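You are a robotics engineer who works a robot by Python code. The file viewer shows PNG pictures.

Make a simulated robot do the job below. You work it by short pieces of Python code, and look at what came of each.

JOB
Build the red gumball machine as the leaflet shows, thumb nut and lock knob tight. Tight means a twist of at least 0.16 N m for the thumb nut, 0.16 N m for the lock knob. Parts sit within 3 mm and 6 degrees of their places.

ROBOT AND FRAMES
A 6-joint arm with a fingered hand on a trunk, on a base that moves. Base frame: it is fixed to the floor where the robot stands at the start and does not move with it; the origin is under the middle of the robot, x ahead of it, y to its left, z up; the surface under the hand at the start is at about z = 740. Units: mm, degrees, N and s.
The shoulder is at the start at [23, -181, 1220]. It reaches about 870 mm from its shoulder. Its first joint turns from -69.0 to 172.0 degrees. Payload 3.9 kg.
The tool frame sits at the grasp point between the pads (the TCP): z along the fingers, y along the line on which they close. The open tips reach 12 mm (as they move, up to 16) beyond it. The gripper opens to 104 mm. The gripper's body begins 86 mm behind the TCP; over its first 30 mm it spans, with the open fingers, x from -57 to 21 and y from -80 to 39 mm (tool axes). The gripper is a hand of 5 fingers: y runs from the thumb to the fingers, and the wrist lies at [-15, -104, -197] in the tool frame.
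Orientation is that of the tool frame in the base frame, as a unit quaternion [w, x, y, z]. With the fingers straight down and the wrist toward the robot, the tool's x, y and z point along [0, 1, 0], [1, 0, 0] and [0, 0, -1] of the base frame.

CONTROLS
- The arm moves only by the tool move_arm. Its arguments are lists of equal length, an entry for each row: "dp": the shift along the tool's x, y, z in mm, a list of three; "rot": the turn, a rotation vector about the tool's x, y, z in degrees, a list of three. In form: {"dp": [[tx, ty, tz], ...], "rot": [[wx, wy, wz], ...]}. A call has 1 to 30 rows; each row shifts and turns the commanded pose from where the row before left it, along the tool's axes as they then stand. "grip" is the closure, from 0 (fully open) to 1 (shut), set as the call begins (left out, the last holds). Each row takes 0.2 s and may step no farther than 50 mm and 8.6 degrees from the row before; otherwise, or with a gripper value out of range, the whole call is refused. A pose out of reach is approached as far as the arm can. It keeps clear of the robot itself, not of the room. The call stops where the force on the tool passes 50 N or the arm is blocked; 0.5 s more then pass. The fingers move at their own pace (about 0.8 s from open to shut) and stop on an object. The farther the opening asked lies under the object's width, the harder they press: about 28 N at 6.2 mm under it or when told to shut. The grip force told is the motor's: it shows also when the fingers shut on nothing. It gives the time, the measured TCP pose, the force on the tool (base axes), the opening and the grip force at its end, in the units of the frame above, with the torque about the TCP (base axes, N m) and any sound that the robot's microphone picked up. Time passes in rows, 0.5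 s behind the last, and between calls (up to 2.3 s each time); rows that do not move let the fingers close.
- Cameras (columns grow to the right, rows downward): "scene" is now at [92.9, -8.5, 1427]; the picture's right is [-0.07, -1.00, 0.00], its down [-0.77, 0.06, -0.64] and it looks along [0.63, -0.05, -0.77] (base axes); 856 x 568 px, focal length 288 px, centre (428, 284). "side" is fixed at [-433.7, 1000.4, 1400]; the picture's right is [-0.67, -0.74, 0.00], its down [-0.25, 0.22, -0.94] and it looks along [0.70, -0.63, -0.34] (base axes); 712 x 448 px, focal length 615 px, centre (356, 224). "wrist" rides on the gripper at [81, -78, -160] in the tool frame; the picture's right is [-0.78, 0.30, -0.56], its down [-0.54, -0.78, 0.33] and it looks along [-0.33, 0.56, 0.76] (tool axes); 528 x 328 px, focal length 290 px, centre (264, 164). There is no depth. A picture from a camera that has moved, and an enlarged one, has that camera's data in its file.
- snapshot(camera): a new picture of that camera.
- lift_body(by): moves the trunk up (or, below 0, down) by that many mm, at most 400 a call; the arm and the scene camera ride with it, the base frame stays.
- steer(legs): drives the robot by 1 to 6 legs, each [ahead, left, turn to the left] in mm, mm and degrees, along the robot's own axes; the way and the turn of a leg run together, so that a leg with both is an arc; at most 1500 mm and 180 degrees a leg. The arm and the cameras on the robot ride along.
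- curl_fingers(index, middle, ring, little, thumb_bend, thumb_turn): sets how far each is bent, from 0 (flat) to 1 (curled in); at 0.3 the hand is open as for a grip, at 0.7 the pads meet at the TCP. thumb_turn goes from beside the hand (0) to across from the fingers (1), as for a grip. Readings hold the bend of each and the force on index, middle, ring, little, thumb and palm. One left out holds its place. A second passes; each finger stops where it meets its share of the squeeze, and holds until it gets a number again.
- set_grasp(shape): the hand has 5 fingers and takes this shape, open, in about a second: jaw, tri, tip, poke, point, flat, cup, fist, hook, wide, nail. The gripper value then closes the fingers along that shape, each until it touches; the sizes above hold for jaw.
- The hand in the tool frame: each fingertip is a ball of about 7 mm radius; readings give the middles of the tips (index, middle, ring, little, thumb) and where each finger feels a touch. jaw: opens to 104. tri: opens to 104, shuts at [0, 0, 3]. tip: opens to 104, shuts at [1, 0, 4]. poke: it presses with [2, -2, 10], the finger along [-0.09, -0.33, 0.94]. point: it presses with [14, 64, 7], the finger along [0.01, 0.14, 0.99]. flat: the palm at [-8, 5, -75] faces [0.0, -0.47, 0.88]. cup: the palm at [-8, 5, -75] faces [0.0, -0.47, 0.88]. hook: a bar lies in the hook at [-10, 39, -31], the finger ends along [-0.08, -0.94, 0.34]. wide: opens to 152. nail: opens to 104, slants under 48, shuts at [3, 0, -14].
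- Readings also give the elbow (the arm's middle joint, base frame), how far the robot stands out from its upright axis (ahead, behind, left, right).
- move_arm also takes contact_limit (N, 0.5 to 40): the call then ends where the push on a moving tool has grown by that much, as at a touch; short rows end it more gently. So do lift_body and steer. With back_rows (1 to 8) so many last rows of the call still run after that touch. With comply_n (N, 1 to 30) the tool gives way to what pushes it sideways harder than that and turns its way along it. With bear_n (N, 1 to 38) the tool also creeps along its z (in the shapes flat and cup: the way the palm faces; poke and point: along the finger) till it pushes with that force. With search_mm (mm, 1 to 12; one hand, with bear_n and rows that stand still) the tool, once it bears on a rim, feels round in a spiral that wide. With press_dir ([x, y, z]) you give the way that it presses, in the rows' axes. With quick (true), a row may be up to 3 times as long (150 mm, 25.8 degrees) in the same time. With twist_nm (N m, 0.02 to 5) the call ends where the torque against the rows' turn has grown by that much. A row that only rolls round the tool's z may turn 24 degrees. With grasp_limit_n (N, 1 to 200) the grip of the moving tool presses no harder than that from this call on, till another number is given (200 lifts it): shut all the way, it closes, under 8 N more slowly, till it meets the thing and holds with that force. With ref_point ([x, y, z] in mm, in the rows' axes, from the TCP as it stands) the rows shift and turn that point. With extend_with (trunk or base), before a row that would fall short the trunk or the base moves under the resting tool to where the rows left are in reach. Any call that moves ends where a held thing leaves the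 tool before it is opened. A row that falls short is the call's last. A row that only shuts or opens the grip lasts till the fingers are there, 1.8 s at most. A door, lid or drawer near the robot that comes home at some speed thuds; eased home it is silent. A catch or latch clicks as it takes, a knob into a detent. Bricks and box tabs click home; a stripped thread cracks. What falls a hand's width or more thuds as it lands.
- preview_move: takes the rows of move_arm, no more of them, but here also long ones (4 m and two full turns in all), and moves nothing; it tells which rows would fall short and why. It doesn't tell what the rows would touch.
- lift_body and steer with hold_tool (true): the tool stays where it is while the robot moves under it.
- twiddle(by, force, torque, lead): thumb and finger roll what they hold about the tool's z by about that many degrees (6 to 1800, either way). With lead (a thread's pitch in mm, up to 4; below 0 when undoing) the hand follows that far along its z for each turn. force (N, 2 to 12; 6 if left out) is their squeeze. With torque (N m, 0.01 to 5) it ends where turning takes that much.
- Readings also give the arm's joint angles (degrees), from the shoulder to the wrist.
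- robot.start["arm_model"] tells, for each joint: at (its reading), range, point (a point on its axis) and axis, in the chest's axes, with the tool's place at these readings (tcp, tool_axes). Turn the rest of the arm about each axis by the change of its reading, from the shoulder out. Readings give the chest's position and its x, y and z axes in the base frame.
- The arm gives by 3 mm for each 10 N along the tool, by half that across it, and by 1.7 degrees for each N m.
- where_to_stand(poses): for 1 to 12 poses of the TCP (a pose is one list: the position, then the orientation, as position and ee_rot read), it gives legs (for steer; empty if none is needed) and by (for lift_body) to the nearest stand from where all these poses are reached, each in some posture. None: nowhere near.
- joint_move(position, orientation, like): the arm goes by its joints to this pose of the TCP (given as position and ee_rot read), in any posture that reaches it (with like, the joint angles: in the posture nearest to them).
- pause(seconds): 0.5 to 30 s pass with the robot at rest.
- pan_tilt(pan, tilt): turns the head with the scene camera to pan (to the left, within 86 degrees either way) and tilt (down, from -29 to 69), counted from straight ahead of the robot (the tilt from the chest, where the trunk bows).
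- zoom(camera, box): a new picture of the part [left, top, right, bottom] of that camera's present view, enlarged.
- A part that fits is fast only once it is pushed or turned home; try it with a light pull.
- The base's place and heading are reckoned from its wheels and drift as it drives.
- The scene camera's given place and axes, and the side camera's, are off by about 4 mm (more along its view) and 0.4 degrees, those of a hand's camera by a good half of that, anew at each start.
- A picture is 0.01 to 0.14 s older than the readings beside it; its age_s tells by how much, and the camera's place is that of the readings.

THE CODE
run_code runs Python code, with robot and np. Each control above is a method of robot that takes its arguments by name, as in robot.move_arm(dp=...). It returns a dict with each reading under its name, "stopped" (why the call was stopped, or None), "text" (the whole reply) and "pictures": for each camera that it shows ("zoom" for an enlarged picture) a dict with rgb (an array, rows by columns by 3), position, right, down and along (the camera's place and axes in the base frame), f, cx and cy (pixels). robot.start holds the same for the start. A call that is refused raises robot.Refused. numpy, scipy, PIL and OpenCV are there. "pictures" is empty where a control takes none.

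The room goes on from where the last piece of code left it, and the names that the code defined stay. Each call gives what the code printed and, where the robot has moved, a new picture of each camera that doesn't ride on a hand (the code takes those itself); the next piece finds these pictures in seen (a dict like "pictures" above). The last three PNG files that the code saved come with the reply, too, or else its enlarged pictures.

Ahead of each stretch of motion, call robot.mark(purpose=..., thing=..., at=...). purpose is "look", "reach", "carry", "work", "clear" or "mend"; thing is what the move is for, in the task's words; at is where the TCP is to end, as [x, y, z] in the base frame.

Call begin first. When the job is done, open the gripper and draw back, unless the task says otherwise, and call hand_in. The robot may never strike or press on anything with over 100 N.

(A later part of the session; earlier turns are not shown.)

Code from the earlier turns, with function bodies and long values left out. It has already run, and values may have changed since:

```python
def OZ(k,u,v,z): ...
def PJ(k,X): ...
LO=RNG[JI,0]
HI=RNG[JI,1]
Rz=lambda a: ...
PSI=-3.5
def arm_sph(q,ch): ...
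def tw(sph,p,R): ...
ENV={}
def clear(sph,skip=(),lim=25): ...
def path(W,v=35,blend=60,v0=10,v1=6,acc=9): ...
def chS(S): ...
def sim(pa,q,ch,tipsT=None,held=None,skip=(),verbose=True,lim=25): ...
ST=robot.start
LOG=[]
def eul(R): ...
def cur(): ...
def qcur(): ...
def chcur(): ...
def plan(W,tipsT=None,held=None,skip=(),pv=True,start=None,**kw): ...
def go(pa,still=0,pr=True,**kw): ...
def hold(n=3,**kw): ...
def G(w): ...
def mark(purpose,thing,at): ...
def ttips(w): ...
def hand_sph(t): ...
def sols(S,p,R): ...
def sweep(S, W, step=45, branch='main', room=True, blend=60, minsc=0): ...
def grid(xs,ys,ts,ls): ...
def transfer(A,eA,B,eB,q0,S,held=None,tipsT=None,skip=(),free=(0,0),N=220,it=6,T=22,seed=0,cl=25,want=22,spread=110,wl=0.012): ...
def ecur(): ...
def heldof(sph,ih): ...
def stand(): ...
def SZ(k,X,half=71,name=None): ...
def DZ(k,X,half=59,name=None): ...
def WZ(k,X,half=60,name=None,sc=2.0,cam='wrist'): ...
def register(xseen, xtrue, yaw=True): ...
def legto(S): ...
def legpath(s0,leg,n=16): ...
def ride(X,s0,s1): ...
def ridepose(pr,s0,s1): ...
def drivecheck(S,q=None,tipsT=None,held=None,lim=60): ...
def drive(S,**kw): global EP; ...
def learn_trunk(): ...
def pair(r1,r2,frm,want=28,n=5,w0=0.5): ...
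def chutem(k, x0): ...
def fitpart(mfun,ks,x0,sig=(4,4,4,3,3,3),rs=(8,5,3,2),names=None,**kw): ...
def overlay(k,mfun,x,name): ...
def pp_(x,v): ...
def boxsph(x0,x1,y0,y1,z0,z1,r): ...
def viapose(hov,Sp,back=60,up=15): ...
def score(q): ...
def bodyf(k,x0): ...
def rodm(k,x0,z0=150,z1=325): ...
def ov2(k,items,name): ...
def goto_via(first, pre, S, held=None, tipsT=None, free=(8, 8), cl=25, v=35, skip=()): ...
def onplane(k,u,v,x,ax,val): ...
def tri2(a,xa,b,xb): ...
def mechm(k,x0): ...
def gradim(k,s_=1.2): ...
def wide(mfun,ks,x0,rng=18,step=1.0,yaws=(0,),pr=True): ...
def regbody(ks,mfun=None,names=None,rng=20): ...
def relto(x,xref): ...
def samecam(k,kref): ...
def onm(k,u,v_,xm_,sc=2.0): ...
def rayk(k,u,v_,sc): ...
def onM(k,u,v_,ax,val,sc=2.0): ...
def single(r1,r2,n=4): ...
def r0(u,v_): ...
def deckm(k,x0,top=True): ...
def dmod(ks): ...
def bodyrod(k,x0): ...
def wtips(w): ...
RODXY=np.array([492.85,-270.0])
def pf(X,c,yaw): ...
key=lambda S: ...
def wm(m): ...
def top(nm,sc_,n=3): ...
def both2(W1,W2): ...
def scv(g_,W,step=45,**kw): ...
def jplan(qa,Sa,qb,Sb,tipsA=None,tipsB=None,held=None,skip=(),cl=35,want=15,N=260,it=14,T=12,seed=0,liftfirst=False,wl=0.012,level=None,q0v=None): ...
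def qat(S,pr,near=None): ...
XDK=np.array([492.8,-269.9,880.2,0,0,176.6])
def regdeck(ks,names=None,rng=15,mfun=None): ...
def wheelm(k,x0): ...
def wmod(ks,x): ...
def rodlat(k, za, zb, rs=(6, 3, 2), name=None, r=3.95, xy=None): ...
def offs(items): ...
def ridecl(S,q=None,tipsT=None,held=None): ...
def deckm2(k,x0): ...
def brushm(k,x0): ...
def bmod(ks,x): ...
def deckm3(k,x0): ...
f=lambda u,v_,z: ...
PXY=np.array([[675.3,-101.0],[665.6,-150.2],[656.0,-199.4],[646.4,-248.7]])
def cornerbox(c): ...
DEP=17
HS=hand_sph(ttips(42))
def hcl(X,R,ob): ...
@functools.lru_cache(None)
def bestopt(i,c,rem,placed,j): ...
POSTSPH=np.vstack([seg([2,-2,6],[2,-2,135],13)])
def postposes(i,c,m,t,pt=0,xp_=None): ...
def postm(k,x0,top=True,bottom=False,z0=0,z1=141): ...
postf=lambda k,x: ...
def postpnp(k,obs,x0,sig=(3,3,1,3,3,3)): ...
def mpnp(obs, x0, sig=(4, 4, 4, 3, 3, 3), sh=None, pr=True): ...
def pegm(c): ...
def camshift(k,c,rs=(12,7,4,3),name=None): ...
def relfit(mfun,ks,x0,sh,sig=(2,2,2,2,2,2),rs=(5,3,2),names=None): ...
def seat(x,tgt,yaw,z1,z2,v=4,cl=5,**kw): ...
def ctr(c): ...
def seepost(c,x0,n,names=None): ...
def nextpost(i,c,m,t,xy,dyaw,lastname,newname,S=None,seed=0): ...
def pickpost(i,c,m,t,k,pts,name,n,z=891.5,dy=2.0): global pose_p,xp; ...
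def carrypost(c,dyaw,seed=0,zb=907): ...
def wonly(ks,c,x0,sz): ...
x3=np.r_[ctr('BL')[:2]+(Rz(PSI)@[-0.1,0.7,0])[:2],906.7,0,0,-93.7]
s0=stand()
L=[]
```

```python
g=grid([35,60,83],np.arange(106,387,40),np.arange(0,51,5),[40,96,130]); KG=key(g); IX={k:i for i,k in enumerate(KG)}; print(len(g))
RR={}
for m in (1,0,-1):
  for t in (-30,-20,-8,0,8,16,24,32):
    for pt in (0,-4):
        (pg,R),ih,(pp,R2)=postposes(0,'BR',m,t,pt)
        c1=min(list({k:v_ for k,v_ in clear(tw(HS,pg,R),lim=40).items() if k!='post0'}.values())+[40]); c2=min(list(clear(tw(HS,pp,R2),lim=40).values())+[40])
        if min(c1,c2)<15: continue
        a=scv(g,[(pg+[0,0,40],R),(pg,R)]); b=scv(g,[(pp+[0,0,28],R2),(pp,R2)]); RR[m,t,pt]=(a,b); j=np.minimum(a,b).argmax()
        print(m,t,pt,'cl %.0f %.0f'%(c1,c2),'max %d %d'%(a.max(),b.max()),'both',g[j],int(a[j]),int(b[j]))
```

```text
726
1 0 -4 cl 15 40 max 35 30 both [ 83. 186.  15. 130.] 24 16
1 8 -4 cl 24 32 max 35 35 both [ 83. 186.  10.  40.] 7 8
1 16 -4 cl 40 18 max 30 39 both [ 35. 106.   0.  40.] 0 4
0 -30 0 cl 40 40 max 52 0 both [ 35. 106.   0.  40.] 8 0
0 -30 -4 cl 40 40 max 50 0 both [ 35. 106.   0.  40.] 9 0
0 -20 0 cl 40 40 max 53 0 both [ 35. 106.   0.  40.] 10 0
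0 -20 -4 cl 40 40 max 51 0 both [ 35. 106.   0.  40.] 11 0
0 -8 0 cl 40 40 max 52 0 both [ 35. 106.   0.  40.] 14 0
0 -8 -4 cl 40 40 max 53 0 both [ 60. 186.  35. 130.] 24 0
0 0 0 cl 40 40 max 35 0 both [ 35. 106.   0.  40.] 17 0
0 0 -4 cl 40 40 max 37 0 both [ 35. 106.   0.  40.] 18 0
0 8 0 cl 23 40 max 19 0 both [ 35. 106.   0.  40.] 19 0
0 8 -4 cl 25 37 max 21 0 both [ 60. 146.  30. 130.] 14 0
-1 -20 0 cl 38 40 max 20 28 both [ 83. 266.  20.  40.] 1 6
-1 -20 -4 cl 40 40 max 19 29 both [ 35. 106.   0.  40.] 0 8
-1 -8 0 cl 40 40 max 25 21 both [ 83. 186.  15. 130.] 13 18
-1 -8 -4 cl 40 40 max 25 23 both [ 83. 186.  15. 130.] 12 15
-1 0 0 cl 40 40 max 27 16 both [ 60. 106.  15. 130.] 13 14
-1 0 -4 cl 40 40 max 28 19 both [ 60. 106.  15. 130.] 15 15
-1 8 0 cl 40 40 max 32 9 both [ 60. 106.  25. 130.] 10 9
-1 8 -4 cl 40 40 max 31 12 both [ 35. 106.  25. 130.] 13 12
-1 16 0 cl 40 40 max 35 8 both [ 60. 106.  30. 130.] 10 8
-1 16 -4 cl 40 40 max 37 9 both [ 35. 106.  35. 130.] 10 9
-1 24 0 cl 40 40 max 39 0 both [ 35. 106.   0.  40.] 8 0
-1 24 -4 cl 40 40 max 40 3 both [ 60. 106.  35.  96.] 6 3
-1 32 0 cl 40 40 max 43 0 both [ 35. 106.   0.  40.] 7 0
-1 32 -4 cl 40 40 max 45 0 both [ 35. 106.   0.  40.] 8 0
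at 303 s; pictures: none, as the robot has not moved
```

```python
s0=stand(); g=np.array([[s0[0],s0[1],hd,96] for hd in [s0[2],0,5,10,15,20,25,30,35,40,45]]); KG=key(g); IX={k:i for i,k in enumerate(KG)}
print(g[:,2].round())
for m,ts in ((-1,(-20,-10,0,10)),(1,(0,4,8,12))):
  for t in ts:
    for pt in ((0,) if m<0 else (-4,)):
        (pg,R),ih,(pp,R2)=postposes(0,'BR',m,t,pt)
        c1=min(list({k:v_ for k,v_ in clear(tw(HS,pg,R),lim=40).items() if k!='post0'}.values())+[40])
        print(m,t,pt,'cl %.0f'%c1,scv(g,[(pg+[0,0,40],R),(pg,R)]).astype(int),scv(g,[(pp+[0,0,28],R2),(pp,R2)]).astype(int))
g=grid([60,72,84],np.arange(150,291,20),np.arange(8,25,2.5),[96,130]); KG=key(g); IX={k:i for i,k in enumerate(KG)}
for t,pt in ((2,-4),(4,-4),(6,-3),(0,-6)):
    (pg,R),ih,(pp,R2)=postposes(0,'BR',1,t,pt); c1=clear(tw(HS,pg,R),lim=40)
    a=scv(g,[(pg+[0,0,40],R),(pg,R)]); b=scv(g,[(pp+[0,0,28],R2),(pp,R2)])
    for l in (96,130):
        j=(np.minimum(a,b)*(g[:,3]==l)).argmax(); print(t,pt,c1,g[j],int(a[j]),int(b[j]))
```

```text
[-8.  0.  5. 10. 15. 20. 25. 30. 35. 40. 45.]
-1 -20 0 cl 38 [ 0  0  0  0  0  0  0  8  4  4 11] [0 0 0 0 0 0 0 0 0 0 0]
-1 -10 0 cl 40 [ 0  0  0  0  7 12  8  5  5 13  0] [0 0 0 0 0 0 0 0 0 0 0]
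-1 0 0 cl 40 [ 0  0 13 19 15 12  9  8 12  0  0] [0 0 0 0 0 0 0 0 0 0 0]
-1 10 0 cl 40 [ 0 24 25 21 18 15 13 14 19  0  0] [0 0 0 0 0 0 0 0 0 0 0]
1 0 -4 cl 15 [ 0  0  0  0  0  0 16 24 12  0  0] [18 24 21 20 11  0  0  0  0  0  0]
1 4 -4 cl 19 [ 0  0  0  0  0  0  0  0  0 10  0] [27 24 22 23  0  0  0  0  0  0  0]
1 8 -4 cl 24 [0 0 0 0 0 0 0 0 0 0 0] [30 25 24 24  0  0  0  0  0  0  0]
1 12 -4 cl 31 [0 0 0 0 0 0 0 0 0 0 0] [31 27 27 13  0  0  0  0  0  0  0]
2 -4 {'post0': 8.9, 'cpostBL': 16.9} [ 84. 210.  13.  96.] 18 14
2 -4 {'post0': 8.9, 'cpostBL': 16.9} [ 72.  190.   15.5 130. ] 19 19
4 -4 {'post0': 8.9, 'cpostBL': 18.6} [ 60.  170.   15.5  96. ] 18 14
4 -4 {'post0': 8.9, 'cpostBL': 18.6} [ 72.  170.   15.5 130. ] 18 15
6 -3 {'post0': 9.0, 'cpostBL': 17.9} [ 60.  150.   15.5  96. ] 18 12
6 -3 {'post0': 9.0, 'cpostBL': 17.9} [ 72.  150.   15.5 130. ] 13 16
0 -6 {'post0': 8.6, 'cpostBL': 21.2} [ 84. 250.  13.  96.] 19 19
0 -6 {'post0': 8.6, 'cpostBL': 21.2} [ 72.  210.   15.5 130. ] 23 20
at 303 s; pictures: none, as the robot has not moved
```

```python
print(stand(), cur(), ecur())
```

```text
save (p, name, scale=1)
Z (cam, box, name=None, scale=1.5)
least_squares (fun, x0, jac='2-point', bounds=(-inf, inf), method='trf', ftol=1e-08, xtol=1e-08, gtol=1e-08, x_scale=None, loss='linear', f_scale=1.0, diff_step=None, tr_solver=None, tr_options=None, jac_sparsity=None, max_nfev=None, verbose=0, args=(), kwargs=None, callback=None, workers=None)
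camR (p)
ray (p, u, v)
onz (p, u, v, z)
proj (p, X)
tri (rays)
s (k, u, v)
d (k, u, v)
v (x, y, z)
tool (r)
camof (k)
cp (k, cor=None, dp=None)
ob (n, *a, sig=1.5)
BA (verbose=True)
RY (k, u, v)
OZ (k, u, v, z)
TR (*a)
PJ (k, X)
ZAT (k, u, v, xy)
quad (n, pts)
rodr (a, t)
chest_of (r)
fk (q, ch=None, allp=False)
ik (p, R, q0, ch=None, it=60)
ori (yaw=0, tilt=0, pitch=0)
quat (R)
pose (p, R)
yawscan (p, tilt=0, pitch=0, ch=None)
fkb (q)
ikb (p, R, q0, it=40, mg=0)
Rz (a)
chests (S)
reach (S, p, R, q0=None, mg=4)
fmap (p, R)
show (title, m)
mp (x, y, z)
wrap (a)
arm3 (W, br)
ikall (pl, Rl, mg=3, refine=False)
loc (S, p, R)
seg (a, b, r0, r1=None, n=None)
hand_sph (t)
arm_sph (q, ch)
draw (k, sph=None, pts=None, lines=None, name='a.png', col=(0, 255, 0), im=None, crop=None)
tw (sph, p, R)
circ (k, pts, z)
box (n, c, h, yaw=0)
cyl (n, xy, r, z0, z1)
tube (n, xy, r0, r1, z0, z1)
walls (n, c, hw, t, z0, z1, yaw)
drop (*pre)
sdf (X, o)
clear (sph, skip=(), lim=25)
dense (W, blend=0)
path (W, v=35, blend=60, v0=10, v1=6, acc=9)
rows (pa)
chS (S)
ik1 (p, R, q, ch)
selfcl (A, ch)
sim (pa, q, ch, tipsT=None, held=None, skip=(), verbose=True, lim=25)
jtips (w)
upd (r, pr=True)
eul (R)
st ()
cur ()
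qcur ()
chcur ()
plan (W, tipsT=None, held=None, skip=(), pv=True, start=None, **kw)
go (pa, still=0, pr=True, **kw)
hold (n=3, **kw)
G (w)
mark (purpose, thing, at)
ttips (w)
at (X, R, off)
WZ (k, X, half=60, name=None, sc=2.0, cam='wrist')
SZ (k, X, half=71, name=None)
DZ (k, X, half=59, name=None)
tipsW ()
camT (k, r=None)
_hs (tipsT)
ringsph (r, z, rad, n=24, c=(0, 0))
toT (sph, p=None, R=None)
map_coordinates (input, coordinates, output=None, order=3, mode='constant', cval=0.0, prefilter=True)
gaussian_filter (input, sigma, order=0, output=None, mode='reflect', cval=0.0, truncate=4.0, *, radius=None, axes=None)
grp (k)
circle (r, z, n=60, c=(0, 0), a0=0, a1=360)
line (a, b, n=12, m=0.08)
xf (x)
efit (model, x0, sig, rs=(6, 3, 2), thr=3, names=None, pr=True)
place (curves, x)
near_arc (k, r, z, c, half=80, n=30)
cupm (x)
rel (*ds, **kw)
cupm2 (ks)
about (c, rv, p=None, R=None)
bodycurves (x, camp, hw, t, h, nw, nb, inner=True, bottom=True)
bodyvis (x0, k)
bodym (ks, x0, dims=None)
bp (x, y, z)
sols (S, p, R)
mainbr (p, R, mg=5)
selfb (q)
score (q)
sweep (S, W, step=45, branch='main', room=True, blend=60, minsc=0)
grid (xs, ys, ts, ls)
best (res, n=8, near=None, w=0.01)
stand ()
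bodyW (tilt, pitch, dep=22)
placeW (tilt, pitch, tau, dep=24)
orib (e)
top_of (o)
roomb (X, r, skip=())
coarse (tipsT)
transfer (A, eA, B, eB, q0, S, held=None, tipsT=None, skip=(), free=(0, 0), N=220, it=6, T=22, seed=0, cl=25, want=22, spread=110, wl=0.012)
bodysph (n=4)
tf (sph, t, yaw)
fs (res)
ecur ()
pnp (obs, x0, sig=None)
follow (x, pa_, pb_)
unxf (t, R)
trunk (l)
inhand (x, pr)
toolfor (ih, t, yaw, rx=0, ry=0)
bodysph2 ()
heldof (sph, ih)
Z2 (k, X, half, cam)
tiny ()
fitbody (n, half=120, names=None, cams='swd', rs=(10, 6, 3, 2))
bodypose (e, z, tau, xo=0, yaw=0)
toolof (ih, t, Rp_)
bodysph3 ()
hang (psi, e, z, comp=0, xo=0)
gripat (e, z, tau, xo=0)
mf (X)
handto (g, Q)
Qc (yaw, ry, rx=0)
bodyenv ()
ctips (w)
vert (X, R, h=70, off=array([ 0. , -0.5,  3.5]))
table (res, title, minsc=10)
both (r1, r2, keys=(0, 1, 2, 3))
xytab (keys)
f (u, v_, z)
tww (r)
_WZ (k, X, half=60, name=None, sc=2.5, cam='wrist')
register (xseen, xtrue, yaw=True)
legto (S)
legpath (s0, leg, n=16)
ride (X, s0, s1)
ridepose (pr, s0, s1)
drivecheck (S, q=None, tipsT=None, held=None, lim=60)
drive (S, **kw)
learn_trunk ()
pair (r1, r2, frm, want=28, n=5, w0=0.5)
chutem (k, x0)
fitpart (mfun, ks, x0, sig=(4, 4, 4, 3, 3, 3), rs=(8, 5, 3, 2), names=None, **kw)
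overlay (k, mfun, x, name)
pp_ (x, v)
boxsph (x0, x1, y0, y1, z0, z1, r)
viapose (hov, Sp, back=60, up=15)
seat (x, tgt, yaw, z1, z2, v=4, cl=5, **kw)
bodyf (k, x0)
rodm (k, x0, z0=150, z1=325)
ov2 (k, items, name)
goto_via (first, pre, S, held=None, tipsT=None, free=(8, 8), cl=25, v=35, skip=())
onplane (k, u, v, x, ax, val)
tri2 (a, xa, b, xb)
mechm (k, x0)
gradim (k, s_=1.2)
wide (mfun, ks, x0, rng=18, step=1.0, yaws=(0,), pr=True)
regbody (ks, mfun=None, names=None, rng=20)
relto (x, xref)
samecam (k, kref)
onm (k, u, v_, xm_, sc=2.0)
rayk (k, u, v_, sc)
onM (k, u, v_, ax, val, sc=2.0)
deckm (k, x0, top=True)
wtips (w)
single (r1, r2, n=4)
r0 (u, v_)
dmod (ks)
bodyrod (k, x0)
pf (X, c, yaw)
key (S)
scv (g_, W, step=45, **kw)
wm (m)
top (nm, sc_, n=3)
both2 (W1, W2)
jplan (qa, Sa, qb, Sb, tipsA=None, tipsB=None, held=None, skip=(), cl=35, want=15, N=260, it=14, T=12, seed=0, liftfirst=False, wl=0.012, level=None, q0v=None)
qat (S, pr, near=None)
regdeck (ks, names=None, rng=15, mfun=None)
wheelm (k, x0)
wmod (ks, x)
rodlat (k, za, zb, rs=(6, 3, 2), name=None, r=3.95, xy=None)
offs (items)
ridecl (S, q=None, tipsT=None, held=None)
deckm2 (k, x0)
brushm (k, x0)
postm (k, x0, top=True, bottom=False, z0=0, z1=141)
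bmod (ks, x)
deckm3 (k, x0)
cornerbox (c)
hcl (X, R, ob)
postposes (i, c, m, t, pt=0, xp_=None)
postf (k, x)
postpnp (k, obs, x0, sig=(3, 3, 1, 3, 3, 3))
mpnp (obs, x0, sig=(4, 4, 4, 3, 3, 3), sh=None, pr=True)
pegm (c)
camshift (k, c, rs=(12, 7, 4, 3), name=None)
relfit (mfun, ks, x0, sh, sig=(2, 2, 2, 2, 2, 2), rs=(5, 3, 2), names=None)
ctr (c)
seepost (c, x0, n, names=None)
nextpost (i, c, m, t, xy, dyaw, lastname, newname, S=None, seed=0)
carrypost (c, dyaw, seed=0, zb=907)
wonly (ks, c, x0, sz)
[ 82.37 306.37  -7.99  96.  ] (array([ 571.1 , -197.31, 1005.4 ]), array([[ 0.99,  0.04,  0.15],
       [ 0.06, -0.99, -0.11],
       [ 0.15,  0.11, -0.98]])) [-87.7    8.49   6.5 ]
at 303 s; pictures: none, as the robot has not moved
```

```python
np.set_printoptions(precision=2,suppress=True,linewidth=200)
print(DEP)
xp0=np.r_[PXY[0],750.4,0,0,-11.3]
for t_,pt_ in ((0,-6),(4,-6),(0,-4),(6,-4)):
    (pg,Rg),ih,(pp_2,Rp2)=postposes(0,'BR',1,t_,pt_,xp_=xp0)
    print(t_,pt_,pg,eul(Rg),pp_2,eul(Rp2))
    g=grid([60,72,84],[210,230,250,270,290,306],[4,7,10,13,16,19,22],[96]); KG=key(g); IX={k:i for i,k in enumerate(KG)}
    a=scv(g,[(pg+[0,0,45],Rg),(pg,Rg)]); b=scv(g,[(pp_2+[0,0,45],Rp2),(pp_2,Rp2)]); m_=np.minimum(a,b)
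    for i in np.argsort(-m_)[:6]: print('   ',g[i],'%.0f %.0f'%(a[i],b[i]))
    print('  hand pick',clear(tw(hand_sph(ttips(42)),pg,Rg),skip=('post0',),lim=40),'place',clear(tw(hand_sph(ttips(42)),pp_2,Rp2),lim=40))
```

```text
17
0 -6 [ 673.47 -104.14  877.32] [78.7 -0.  -6. ] [ 566.87 -350.45 1007.12] [-93.5  -0.   -6. ]
    [ 84. 250.  13.  96.] 19 16
    [ 84. 230.  13.  96.] 19 15
    [ 84. 270.  13.  96.] 14 18
    [ 84. 210.  13.  96.] 19 14
    [ 72. 230.  13.  96.] 19 12
    [ 60. 210.  16.  96.] 20 11
  hand pick {'cpostBL': 21.4} place {}
4 -6 [ 673.7  -104.18  877.33] [78.7  4.  -6. ] [ 566.63 -350.44 1007.13] [-93.5   4.   -6. ]
    [ 72. 210.  13.  96.] 13 14
    [ 84. 210.  10.  96.] 16 10
    [ 60. 210.  10.  96.] 0 8
    [ 60. 210.   4.  96.] 0 9
    [ 60. 210.  16.  96.] 0 0
    [ 60. 210.  19.  96.] 19 0
  hand pick {'cpostBL': 24.7} place {}
0 -4 [ 673.44 -104.25  877.35] [78.7 -0.  -4. ] [ 566.88 -350.34 1007.15] [-93.5  -0.   -4. ]
    [ 84. 250.  13.  96.] 19 17
    [ 84. 230.  13.  96.] 19 15
    [ 60. 210.  16.  96.] 21 15
    [ 60. 230.  16.  96.] 15 14
    [ 84. 210.  13.  96.] 19 12
    [ 72. 230.  13.  96.] 20 11
  hand pick {'cpostBL': 15.3} place {}
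6 -4 [ 673.79 -104.32  877.36] [78.7  6.  -4. ] [ 566.52 -350.31 1007.16] [-93.5   6.   -4. ]
    [ 60. 210.   4.  96.] 0 10
    [ 60. 210.   7.  96.] 0 9
    [ 60. 210.  10.  96.] 0 10
    [ 60. 210.  13.  96.] 0 15
    [ 60. 210.  16.  96.] 0 0
    [ 60. 210.  19.  96.] 0 0
  hand pick {'cpostBL': 20.9} place {'rod': 35.2}
at 303 s; pictures: none, as the robot has not moved
```

```python
(pg,Rg),ih,(pp_2,Rp2)=postposes(0,'BR',1,0,-6,xp_=xp0)
g=grid([72,84],[210,230,250,270],[9,11,13,15,17,19],[96]); KG=key(g); IX={k:i for i,k in enumerate(KG)}
a=scv(g,[(pg+[0,0,45],Rg),(pg,Rg)]); b=scv(g,[(pp_2+[0,0,45],Rp2),(pp_2,Rp2)])
print(a.reshape(2,4,6).round()); print(b.reshape(2,4,6).round())
S1=np.array([84,240,13.5,96.])
print(sols(S1,pg,Rg)); print(sols(S1,pp_2,Rp2)); print(LO,HI,qcur())
qa_=qat(S1,(pg+[0,0,27],Rg)); hp=heldof(POSTSPH,ih)
e0=eul(Rg); e1=eul(Rp2)
sv=ENV.pop('post0')
W=transfer(pg+[0,0,27],e0,pp_2+[0,0,41],e1,qa_,S1,held=hp,cl=30,spread=80,wl=0.02,want=16,skip=('prack',),it=8,free=(8,4))
ENV['post0']=sv
print(np.array([w[0] for w in W]).round().T); print(np.array([eul(w[1]) for w in W]).round().T)
```

```text
[[[19. 19. 19. 20. 21. 22.]
  [ 0. 17. 19. 20. 21. 22.]
  [ 0.  0.  0. 20. 21. 22.]
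  [ 0.  0.  0.  0.  9. 21.]]

 [[18. 18. 19. 20. 21. 24.]
  [18. 18. 19. 20. 21. 23.]
  [ 8. 18. 19. 20. 21. 23.]
  [ 0.  0. 14. 20. 21. 22.]]]
[[[ 5.  6.  9.  0.  0.  0.]
  [ 8.  9. 12.  0.  0.  0.]
  [11. 11. 14.  0.  0.  0.]
  [14. 14. 16. 11.  0.  0.]]

 [[ 5.  7. 14.  0.  0.  0.]
  [ 7.  9. 15.  0.  0.  0.]
  [10. 12. 16.  0.  0.  0.]
  [13. 14. 18.  0.  0.  0.]]]
[[  41.   35.   45.   56.  -91.  -88.]
 [  48.   40.   16. -123.   83.   68.]]
[[   5.   78.   67. -134.   87.  -95.]
 [  -0.   70.   85.   40.  -94.  102.]
 [ -40.  108.   63.  -91.   60.  -84.]
 [ -32.   98.   88.   67.  -70.  120.]]
[ -66.  -23.    2. -164. -115. -172.] [170. 147. 144. 164. 115. 172.] [ 32.6  11.3  79.7 -29.9 -91.6  71.2]
transfer: margin 5 clear 23 len 837 end [ -9.  84.  89.  54. -90. 109.]
[[ 673.  667.  664.  663.  664.  666.  667.  666.  663.  656.  643.  625.  600.  567.]
 [-104. -117. -129. -140. -151. -163. -176. -191. -208. -229. -252. -280. -313. -350.]
 [ 904.  910.  918.  927.  938.  949.  961.  974.  987. 1000. 1013. 1025. 1037. 1048.]]
[[ 79.  71.  62.  50.  37.  23.   8.  -7. -23. -38. -54. -68. -81. -93.]
 [ -0.   0.   0.   1.   1.   2.   2.   2.   2.   2.   2.   2.   1.  -0.]
 [ -6.  -6.  -6.  -6.  -6.  -6.  -6.  -6.  -6.  -6.  -6.  -6.  -6.  -6.]]
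at 303 s; pictures: none, as the robot has not moved
```

```python
import time
t0=time.time()
g=grid([48,60,72,84],[130,170,210,250,290,330],[0,4,8,12,16,20,24,28,32],[60,96,130]); KG=key(g); IX={k:i for i,k in enumerate(KG)}
a=scv(g,[(pg+[0,0,45],Rg),(pg,Rg)]); b=scv(g,[(pp_2+[0,0,45],Rp2),(pp_2,Rp2)]); m_=np.minimum(a,b)
for i in np.argsort(-m_)[:12]: print('   ',g[i],'%.0f %.0f'%(a[i],b[i]))
print('place best'); 
for i in np.argsort(-b)[:12]: print('   ',g[i],'%.0f %.0f'%(a[i],b[i]), qat(g[i],(pp_2,Rp2)))
print(time.time()-t0)
```

```text
[ 84. 250.  12.  96.] 19 14
    [ 84. 290.  12.  60.] 15 14
    [ 72. 170.  16. 130.] 24 14
    [ 84. 210.  12. 130.] 23 12
    [ 60. 210.  16.  96.] 20 11
    [ 48. 210.  16.  96.] 12 11
    [ 60. 170.  16. 130.] 24 11
    [ 84. 250.  12.  60.] 14 11
    [ 60. 170.  16.  96.] 20 10
    [ 84. 210.  12.  96.] 18 9
    [ 72. 250.  12.  60.] 15 8
    [ 48. 210.  16.  60.] 17 7
place best
    [ 60. 330.  16. 130.] 0 29 [ 24.  59.  45.  21. -79.  76.]
    [ 72. 330.  12. 130.] 0 28 [ 30.  54.  45.  14. -81.  74.]
    [ 84. 330.   8. 130.] 0 27 [ 35.  49.  45.   9. -81.  71.]
    [ 84. 330.  12. 130.] 0 27 [ 23.  57.  52.  20. -82.  77.]
    [ 48. 330.  16.  96.] 0 26 [ 32.  59.  43.  17. -83.  73.]
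    [ 72. 290.   0. 130.] 0 26 [ 47.  34.  41.  -7. -82.  70.]
    [ 72. 330.   8. 130.] 0 26 [ 41.  47.  38.   4. -78.  69.]
    [ 60. 330.  12. 130.] 0 26 [ 38.  51.  38.   9. -78.  71.]
    [ 60. 290.   4. 130.] 0 26 [ 44.  39.  42.  -3. -83.  71.]
    [ 84. 330.   4. 130.] 0 25 [ 45.  42.  37.  -0. -78.  68.]
    [ 48. 290.   8. 130.] 0 25 [ 41.  43.  43.   1. -83.  73.]
    [ 60. 330.  12.  96.] 0 25 [ 38.  54.  44.  11. -84.  70.]
0.4976639747619629
at 303 s; pictures: none, as the robot has not moved
```

```python
s0=stand()
g=np.array([[s0[0],s0[1],h,96] for h in range(-4,42,2)],float); KG=key(g); IX={k:i for i,k in enumerate(KG)}
for t_,pt_ in ((0,-6),(0,-5),(3,-5)):
    (pg,Rg),ih,(pp_2,Rp2)=postposes(0,'BR',1,t_,pt_,xp_=xp0)
    a=scv(g,[(pg+[0,0,45],Rg),(pg,Rg)]); b=scv(g,[(pp_2+[0,0,45],Rp2),(pp_2,Rp2)])
    print(np.c_[g[:,2],a,b].T.round())
(pg,Rg),ih,(pp_2,Rp2)=postposes(0,'BR',1,0,-6,xp_=xp0)
Sp=np.r_[s0[:2],26,96]
p0,R0=cur(); A=p0+[0,0,34]
qa=sim(path([cur(),(A,R0)]),qcur(),chcur(),verbose=False)['q']; qb=qat(Sp,(pg+[0,0,45],Rg)); print(qa,qb)
W1,qv,W2=jplan(qa,s0,qb,Sp,tipsA=ttips(42),cl=35)
print(np.array([w[0] for w in W1]).round().T, np.array([w[0] for w in W2]).round().T)
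print(np.array([eul(w[1]) for w in W1]).round().T, np.array([eul(w[1]) for w in W2]).round().T)
```

```text
[[-4. -2.  0.  2.  4.  6.  8. 10. 12. 14. 16. 18. 20. 22. 24. 26. 28. 30. 32. 34. 36. 38. 40.]
 [ 0.  0.  0.  0.  0.  0.  0.  0.  0.  0.  0.  0.  0. 11. 22. 26. 27. 22. 17. 12.  6.  0.  0.]
 [25. 25. 23. 21. 20. 19. 18. 18. 20. 18.  0.  0.  0.  0.  0.  0.  0.  0.  0.  0.  0.  0.  0.]]
[[-4. -2.  0.  2.  4.  6.  8. 10. 12. 14. 16. 18. 20. 22. 24. 26. 28. 30. 32. 34. 36. 38. 40.]
 [ 0.  0.  0.  0.  0.  0.  0.  0.  0.  0.  0.  0.  0.  0. 18. 24. 27. 23. 18. 12.  7.  0.  0.]
 [26. 25. 23. 21. 20. 19. 19. 18. 20. 17.  0.  0.  0.  0.  0.  0.  0.  0.  0.  0.  0.  0.  0.]]
[[-4. -2.  0.  2.  4.  6.  8. 10. 12. 14. 16. 18. 20. 22. 24. 26. 28. 30. 32. 34. 36. 38. 40.]
 [ 0.  0.  0.  0.  0.  0.  0.  0.  0.  0.  0.  0.  0.  0.  0.  0.  0. 11. 19. 18. 13.  9.  5.]
 [26. 24. 23. 22. 21. 20. 20. 21. 22.  0.  0.  0.  0.  0.  0.  0.  0.  0.  0.  0.  0.  0.  0.]]
[ 35.37  12.01  81.99 -29.47 -95.57  68.1 ] [ 20.  61.  52.  86. -87. -86.]
jplan pen -0.1 margin 19 clear 43 ride 59 len 839 qv [ 49.  39.  65.  41. -82.  -5.] via [ 597. -284. 1081.] [-14.   9.  -1.]
[[ 573.  579.  585.  589.  593.  596.  598.  599.  599.  599.  598.  597.]
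 [-196. -209. -220. -230. -239. -248. -255. -262. -269. -274. -279. -284.]
 [1042. 1055. 1065. 1074. 1081. 1085. 1088. 1089. 1088. 1087. 1084. 1081.]] [[ 838.  825.  811.  797.  782.  767.  752.  737.  722.  707.  690.  672.]
 [ 105.   84.   65.   46.   27.    9.   -9.  -28.  -46.  -65.  -84. -105.]
 [1081. 1073. 1064. 1054. 1043. 1030. 1016. 1001.  983.  964.  942.  920.]]
[[-87. -83. -77. -71. -65. -59. -52. -44. -37. -29. -22. -14.]
 [  8.   8.   7.   6.   5.   5.   4.   5.   5.   6.   8.   9.]
 [  7.   6.   4.   3.   2.   0.  -1.  -2.  -3.  -3.  -2.  -1.]] [[20. 23. 27. 31. 36. 41. 46. 52. 58. 64. 71. 79.]
 [ 9. 11. 12. 13. 13. 13. 12. 10.  8.  6.  3.  0.]
 [-1. -2. -3. -4. -4. -4. -4. -3. -4. -4. -5. -6.]]
at 303 s; pictures: none, as the robot has not moved
```

```python
hp=heldof(POSTSPH,ih); sv=ENV.pop('post0')
for S1 in ([84,250,12,96],[84,262,13,96],[84,270,14,96],[84,235,12,115],[84,250,14,115],[84,250,14,130],[84,230,13,130]):
    S1=np.array(S1,float); g=S1[None]; KG=key(g); IX={k:i for i,k in enumerate(KG)}
    a=scv(g,[(pg+[0,0,45],Rg),(pg,Rg)]); b=scv(g,[(pp_2+[0,0,41],Rp2),(pp_2,Rp2)])
    print(S1,a,b)
    try:
        qa_=qat(S1,(pg+[0,0,27],Rg))
        W=transfer(pg+[0,0,27],eul(Rg),pp_2+[0,0,41],eul(Rp2),qa_,S1,held=hp,cl=30,spread=80,wl=0.02,want=16,skip=('prack',),it=8,free=(8,4))
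    except Exception as e: print(e)
ENV['post0']=sv
```

```text
[ 84. 250.  12.  96.] [18.58] [14.56]
transfer: margin 15 clear 23 len 840 end [  10.   67.   83.   35. -100.   94.]
[ 84. 262.  13.  96.] [18.93] [17.49]
transfer: margin 18 clear 23 len 838 end [  3.  73.  82.  43. -96.  98.]
[ 84. 270.  14.  96.] [19.24] [0.]
transfer: margin -0 clear 24 len 839 end [-10.  84.  83.  55. -86. 104.]
[ 84. 235.  12. 115.] [20.87] [14.47]
transfer: margin 14 clear 23 len 840 end [   8.   65.   85.   33. -101.   96.]
[ 84. 250.  14. 115.] [21.] [8.52]
transfer: margin 9 clear 24 len 838 end [-10.  81.  86.  51. -88. 107.]
[ 84. 250.  14. 130.] [0.] [16.78]
transfer: margin 17 clear 24 len 840 end [ -5.  74.  84.  44. -91. 103.]
[ 84. 230.  13. 130.] [18.85] [17.68]
transfer: margin 18 clear 23 len 839 end [  2.  67.  86.  37. -97. 101.]
at 303 s; pictures: none, as the robot has not moved
```

```python
Sp=np.array([83,250,11.7,96.])
qb=qat(Sp,(pg+[0,0,45],Rg)); print(qa,qb,legto(Sp))
for sd in (0,1):
    W1,qv,W2=jplan(qa,s0,qb,Sp,tipsA=ttips(42),cl=35,seed=sd)
    print(np.array([w[0] for w in W1]).round().T, np.array([w[0] for w in W2]).round().T)
    print(np.array([eul(w[1]) for w in W1]).round().T, np.array([eul(w[1]) for w in W2]).round().T)
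# option: ride first, straight from the lifted pose
print(ridepose((A,R0),s0,Sp)[0], ridecl(Sp,q=qa,tipsT=ttips(42)))
```

```text
[ 35.37  12.01  81.99 -29.47 -95.57  68.1 ] [ 44.  35.  50.  56. -96. -85.] [np.float64(-1.2015695644313797), np.float64(-56.63592532177489), np.float64(19.685547751421865)]
jplan pen 0.0 margin 19 clear 65 ride 65 len 716 qv [ 54.  31.  64.  38. -94. -35.] via [ 608. -226. 1084.] [17. -2. -6.]
[[ 573.  583.  590.  596.  601.  603.  605.  606.  607.  607.  607.  608.]
 [-196. -207. -215. -222. -227. -230. -233. -234. -234. -233. -231. -226.]
 [1042. 1054. 1065. 1074. 1082. 1087. 1091. 1093. 1093. 1091. 1088. 1084.]] [[ 758.  756.  754.  750.  745.  739.  732.  723.  713.  702.  690.  677.]
 [ -74.  -76.  -79.  -81.  -84.  -87.  -90.  -93.  -96.  -99. -102. -105.]
 [1084. 1070. 1054. 1039. 1024. 1009.  994.  979.  965.  951.  938.  925.]]
[[-87. -81. -73. -65. -57. -48. -39. -29. -18.  -7.   5.  17.]
 [  8.   7.   6.   4.   2.   1.  -0.  -1.  -2.  -2.  -2.  -2.]
 [  7.   5.   4.   2.   0.  -1.  -3.  -5.  -6.  -7.  -7.  -6.]] [[36. 40. 43. 47. 51. 54. 58. 62. 66. 70. 74. 79.]
 [-2. -3. -3. -4. -4. -4. -3. -3. -3. -2. -2. -1.]
 [-6. -6. -6. -7. -7. -7. -7. -7. -7. -7. -7. -6.]]
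jplan pen 0.0 margin 19 clear 131 ride 92 len 710 qv [ 43.  31.  85.  38. -94. -26.] via [ 596. -189. 1088.] [16. -8. -3.]
[[ 573.  577.  580.  583.  585.  587.  588.  589.  591.  592.  594.  596.]
 [-196. -201. -204. -206. -207. -207. -206. -205. -202. -199. -195. -189.]
 [1042. 1049. 1055. 1061. 1066. 1070. 1074. 1078. 1081. 1083. 1086. 1088.]] [[ 734.  735.  736.  735.  734.  731.  727.  722.  714.  704.  692.  677.]
 [ -43.  -49.  -54.  -60.  -67.  -73.  -80.  -86.  -92.  -97. -102. -105.]
 [1088. 1082. 1075. 1065. 1053. 1039. 1024. 1006.  987.  967.  946.  925.]]
[[-87. -82. -75. -68. -60. -51. -41. -31. -20.  -9.   3.  16.]
 [  8.   6.   4.   3.   1.   0.  -1.  -2.  -3.  -4.  -5.  -8.]
 [  7.   4.   2.   0.  -2.  -3.  -5.  -5.  -6.  -5.  -4.  -3.]] [[ 35.  38.  41.  45.  48.  52.  56.  60.  65.  70.  74.  79.]
 [ -8.  -9. -10. -11. -11. -10.  -9.  -8.  -7.  -5.  -3.  -1.]
 [ -3.  -4.  -5.  -6.  -7.  -8.  -9. -10. -10.  -9.  -8.  -6.]]
ride {'rod': 47.1, 'cpostBL': 8.3}
[ 712.83  -59.61 1039.4 ] 8.3
at 303 s; pictures: none, as the robot has not moved
```

```python
pa=plan([(A,R0,14)]+W1[1:],tipsT=ttips(42),pv=False,v=42,v0=7,v1=12,acc=8)
mark('reach','last post',pg)
r=go(pa)
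if not r['stopped'] and ridecl(Sp)>40:
    drive(Sp)
    SZ('s96',XDK[:3]+[0,0,40],half=70,name='a.png')
```

```text
rows 19 err 0.0 dq 6 |q6| 92 self 46 marg [ 99.  35.  60. 126.  19. 101.] end [ 43.  31.  84.  38. -94. -27.] {'arm': {}, 'hand': {'cpostBL': 7.1}}
t 308.5 p [ 596.5 -189.1 1089.3] ytp [15.7 -7.7 -2.8] F [0.8, -0.2, -1.1] M [0.0, 0.02, 0.01] w 43.1 ff [0.0, 0.0, 0.0, 0.0, 0.1, 0.0]  
ride {'cpostBL': 57.3}
t 309.9 p [ 733.   -46.1 1087.2] ytp [35.6 -7.7 -3. ] F [0.8, -0.9, 0.1] M [0.01, 0.01, -0.01] w 43.1 ff [0.0, 0.0, 0.0, 0.0, 0.1, 0.0]  
stand [ 85.1 244.4  11.7  96. ]
at 310 s; pictures: scene, side, a.png
```

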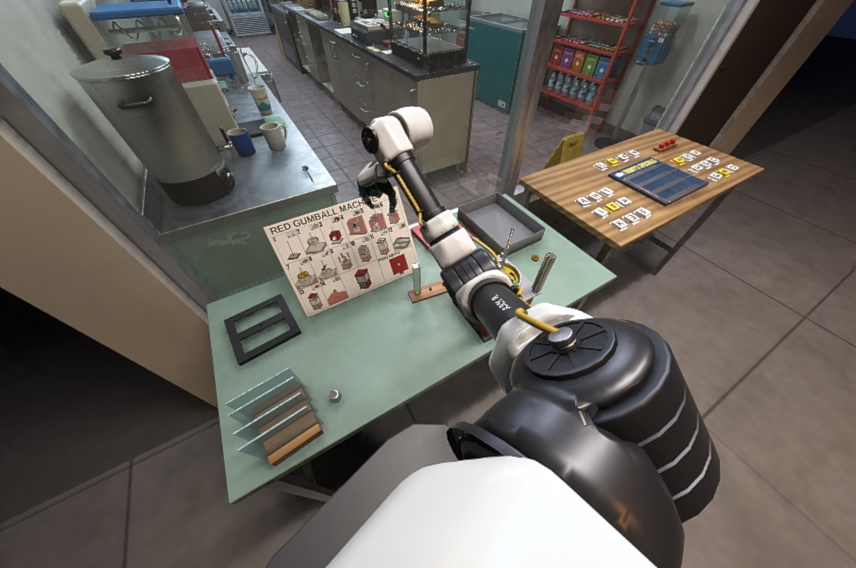

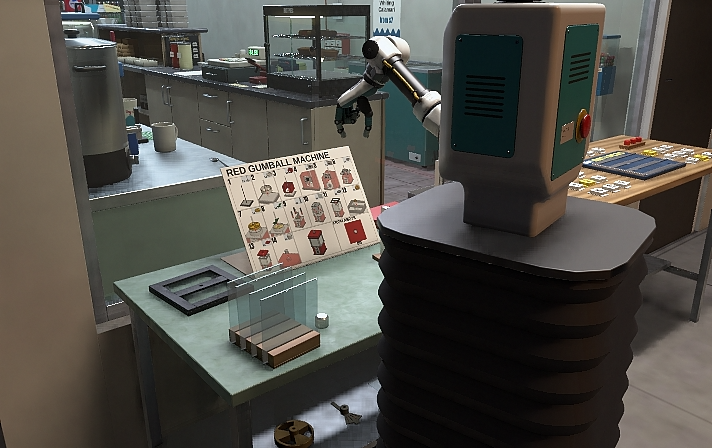

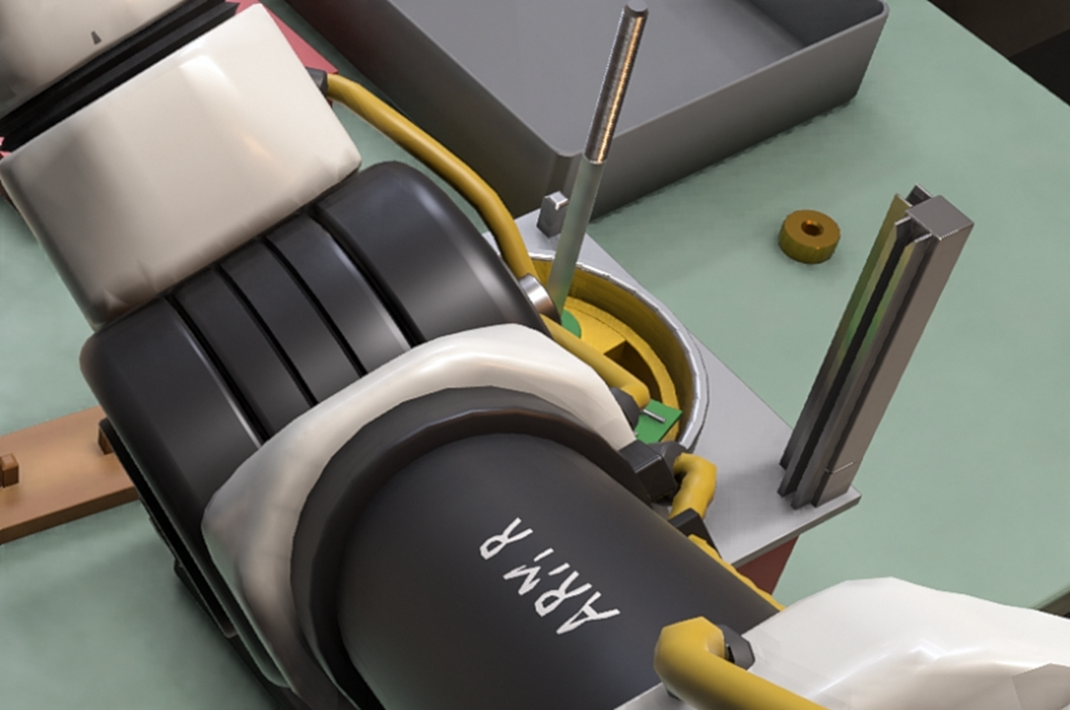

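```python
k='s96'
print(PJ(k,[XDK[:3]+Rz(XDK[5]-180)@[-90,-90,0], ctr('BR')+[0,0,18], np.r_[RODXY,1083.8], ctr('FR')+[0,0,140.5]]))
print(OZ(k,861,495,880.2)-(XDK[:3]+Rz(XDK[5]-180)@[-90,-90,0]), OZ(k,555,198,898)-ctr('BR'), OZ(k,635,8,1083.8)-np.r_[RODXY,0], OZ(k,941,216,1020.7)-ctr('FR'))
SZ('s96b',[*PXY[0],820],half=34,name='b.png'); WZ('w96',[*PXY[0],850],half=264,name='c.png')
ov2('s96b',[(postf,xp0)],'b.png')
```

```text
[[858.18 492.48]
 [554.33 197.07]
 [633.72   3.96]
 [934.73 213.76]]
[-1.42  0.04  0.  ] [-0.42 -0.03 17.8 ] [  -1.66    1.06 1083.8 ] [ -1.83  -0.9  140.5 ]
at 310 s; pictures: c.png, b.png
```

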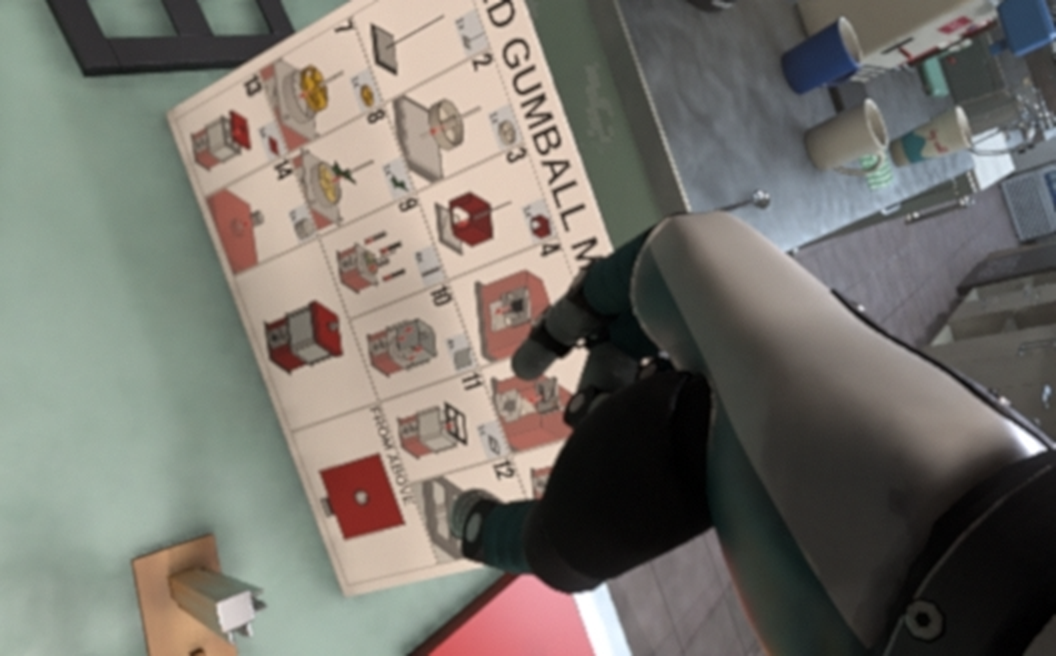

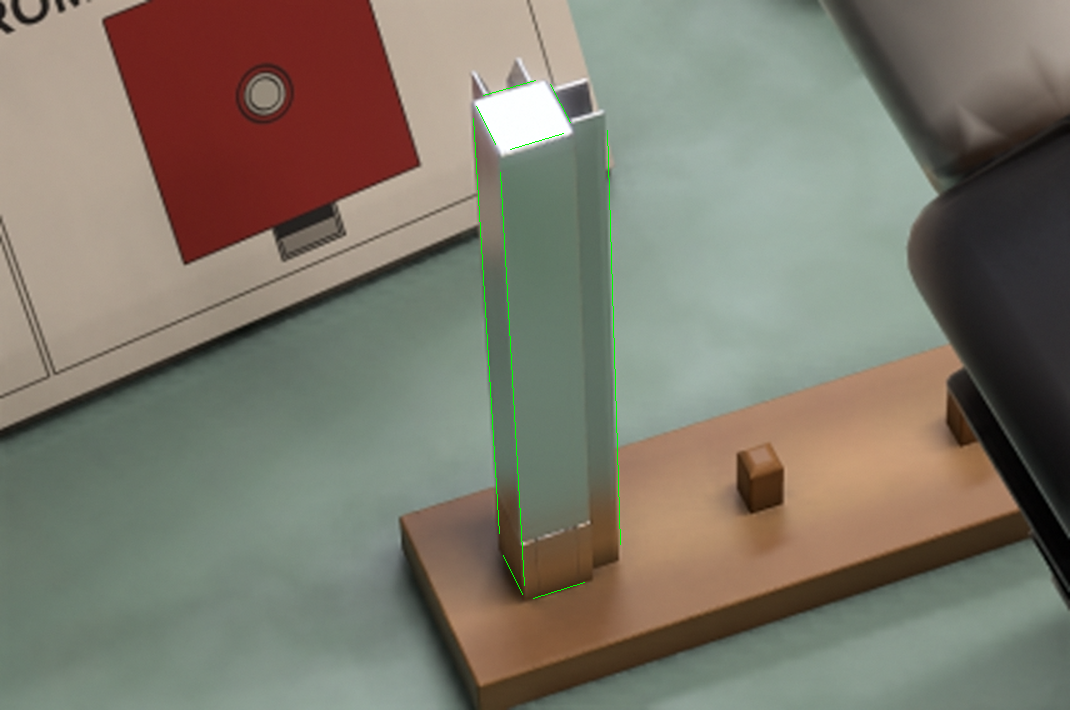

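```python
W=transfer(cur()[0],ecur(),pg+[0,0,42],eul(Rg),qcur(),chcur(),tipsT=ttips(42),free=(5,4),cl=28,spread=50,wl=0.03,want=16,it=8)
pa=plan(W[1:],tipsT=ttips(42),pv=False,v=40,v0=10,v1=6,acc=8); print(pa[0][::2].round().T)
o=sim(pa,qcur(),chcur(),ttips(42),verbose=False)
if o['err']<1 and min(list(o['hand'].values())+[25])>12:
    r=go(pa)
    WZ('w97',[*PXY[0],891],half=60,name='a.png'); print(PJ('w97',[*PXY[0],891.5]))
```

```text
transfer: margin 19 clear 27 len 319 end [ 44.  34.  50.  55. -96. -85.]
rows 10 err 0.0 dq 9 |q6| 93 self 135 marg [106.  54.  48. 106.  19.  87.] end [ 44.  34.  50.  55. -96. -85.] {'arm': {}, 'hand': {'post0': 16.8}}
[[ 733.  726.  713.  695.  680.  673.]
 [ -46.  -53.  -66.  -83.  -97. -104.]
 [1087. 1067. 1029.  979.  939.  919.]]
t 312.3 p [ 673.1 -102.1  921.1] ytp [78.5 -0.2 -6.1] F [0.5, 0.0, -0.3] M [0.02, 0.03, 0.0] w 43.1 ff [0.0, 0.0, 0.0, 0.1, 0.0, 0.0]  
[[530.11 327.24]]
at 312 s; pictures: scene, side, a.png
```

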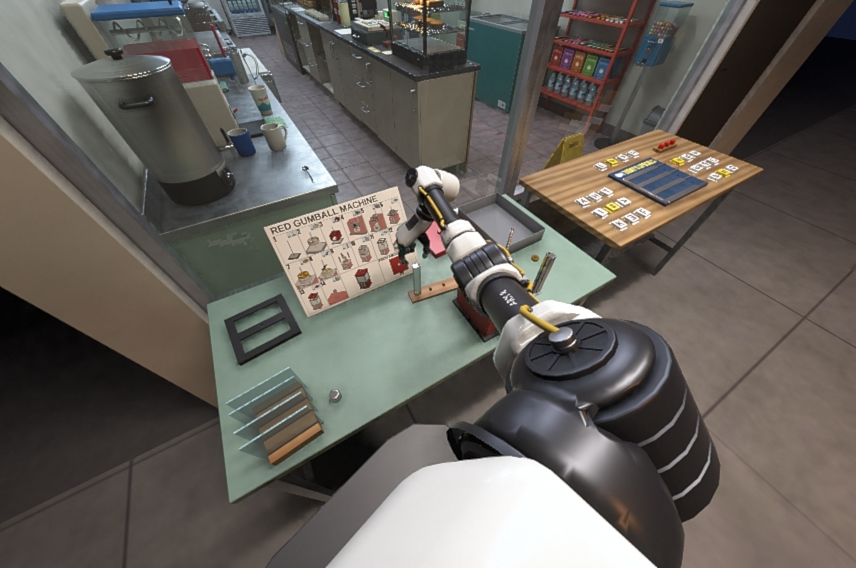

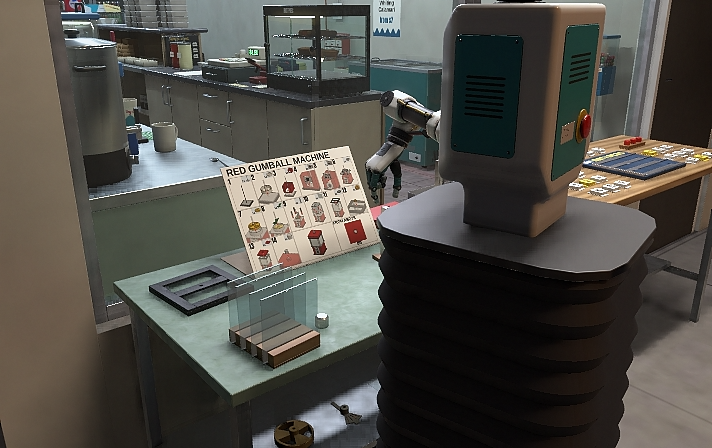

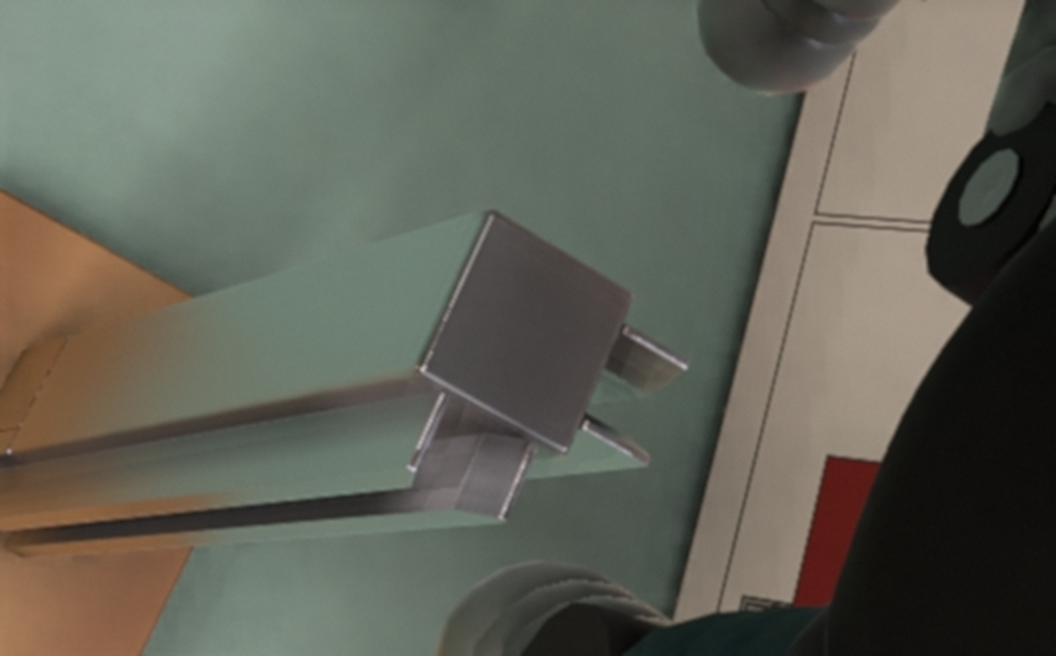

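```python
pts=[(631,296),(567,453),(421,371),(491,209)]
A_=np.array([OZ('w97',*a,891.5) for a in pts]); print(A_,A_.mean(0),np.linalg.norm(A_-np.roll(A_,1,0),axis=1))
print(np.degrees(np.arctan2(*(A_[0]+A_[1]-A_[2]-A_[3])[[1,0]])))
last=None
for l in LOG[-60:]:
    if 'fingertips' in l and l.get('finger_force',0)>8:
        s_=(np.round(l['fingertips'][0],1).tolist(),np.round(l['fingertips'][4],1).tolist())
        if s_!=last: print(round(l['time']) if 'time' in l else '',s_)
        last=s_
print(ST['fingertips'], list(ST.keys()))
```

```text
[[ 683.01  -96.06  891.5 ]
 [ 680.4  -110.69  891.5 ]
 [ 665.6  -107.86  891.5 ]
 [ 668.11  -92.91  891.5 ]] [ 674.28 -101.88  891.5 ] [15.23 14.86 15.07 15.16]
-11.373262199294059
 ([6.0, 67.6, -1.9], [1.5, -68.5, -3.2])
 ([6.3, 65.8, -1.3], [1.5, -68.5, -3.2])
 ([4.8, 64.6, -2.5], [1.5, -68.5, -3.2])
 ([0.9, 14.8, 3.5], [-0.4, -23.0, 3.5])
 ([0.7, 15.4, 2.9], [0.4, -18.6, 3.1])
 ([0.5, 15.0, 4.1], [0.4, -18.6, 3.1])
 ([-0.7, 14.9, 3.7], [0.4, -18.6, 3.1])
 ([-0.1, 15.1, 3.9], [0.2, -19.0, 1.7])
 ([1.9, 16.0, 4.3], [-0.3, -18.2, 3.4])
 ([1.9, 16.0, 4.3], [0.8, -17.9, 3.4])
 ([1.2, 15.8, 2.9], [1.1, -18.1, 2.3])
 ([0.8, 10.6, 4.7], [0.3, -22.0, 2.8])
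 ([0.8, 10.6, 4.7], [0.7, -21.4, 3.1])
 ([0.6, 11.7, 4.1], [0.2, -19.9, 1.4])
 ([0.0, 14.2, 4.2], [-0.4, -17.6, 3.7])
 ([0.0, 14.2, 4.2], [0.9, -17.5, 2.6])
 ([0.0, 14.2, 4.2], [-0.4, -18.9, 2.6])
 ([0.3, 14.0, 3.4], [-1.7, -17.5, 3.1])
 ([1.4, 12.7, 4.0], [0.4, -17.4, 3.5])
 ([1.4, 12.7, 4.0], [0.9, -18.5, 2.7])
 ([1.4, 11.1, 4.3], [3.4, -15.4, 1.9])
 ([1.4, 11.1, 4.3], [2.1, -15.1, 2.4])
[[0.3, 28.6, 4.0], [-9.4, -4.4, -46.1], [-25.3, -7.6, -55.0], [-36.6, -7.8, -62.0], [-0.1, -29.0, 2.4]] ['stopped', 'text', 'time_s', 'position', 'ee_rot', 'force', 'moment', 'width', 'finger_force', 'shape', 'bend', 'finger forces', 'fingertips', 'joint angles', 'elbow', "joints allow a turn about the tool's z of", 'trunk travel left (down, up)', 'robot x, y, heading', 'stands out', 'chest position', 'chest axes', 'head pan, tilt', 'pictures', '_ep']
at 312 s; pictures: none, as the robot has not moved
```

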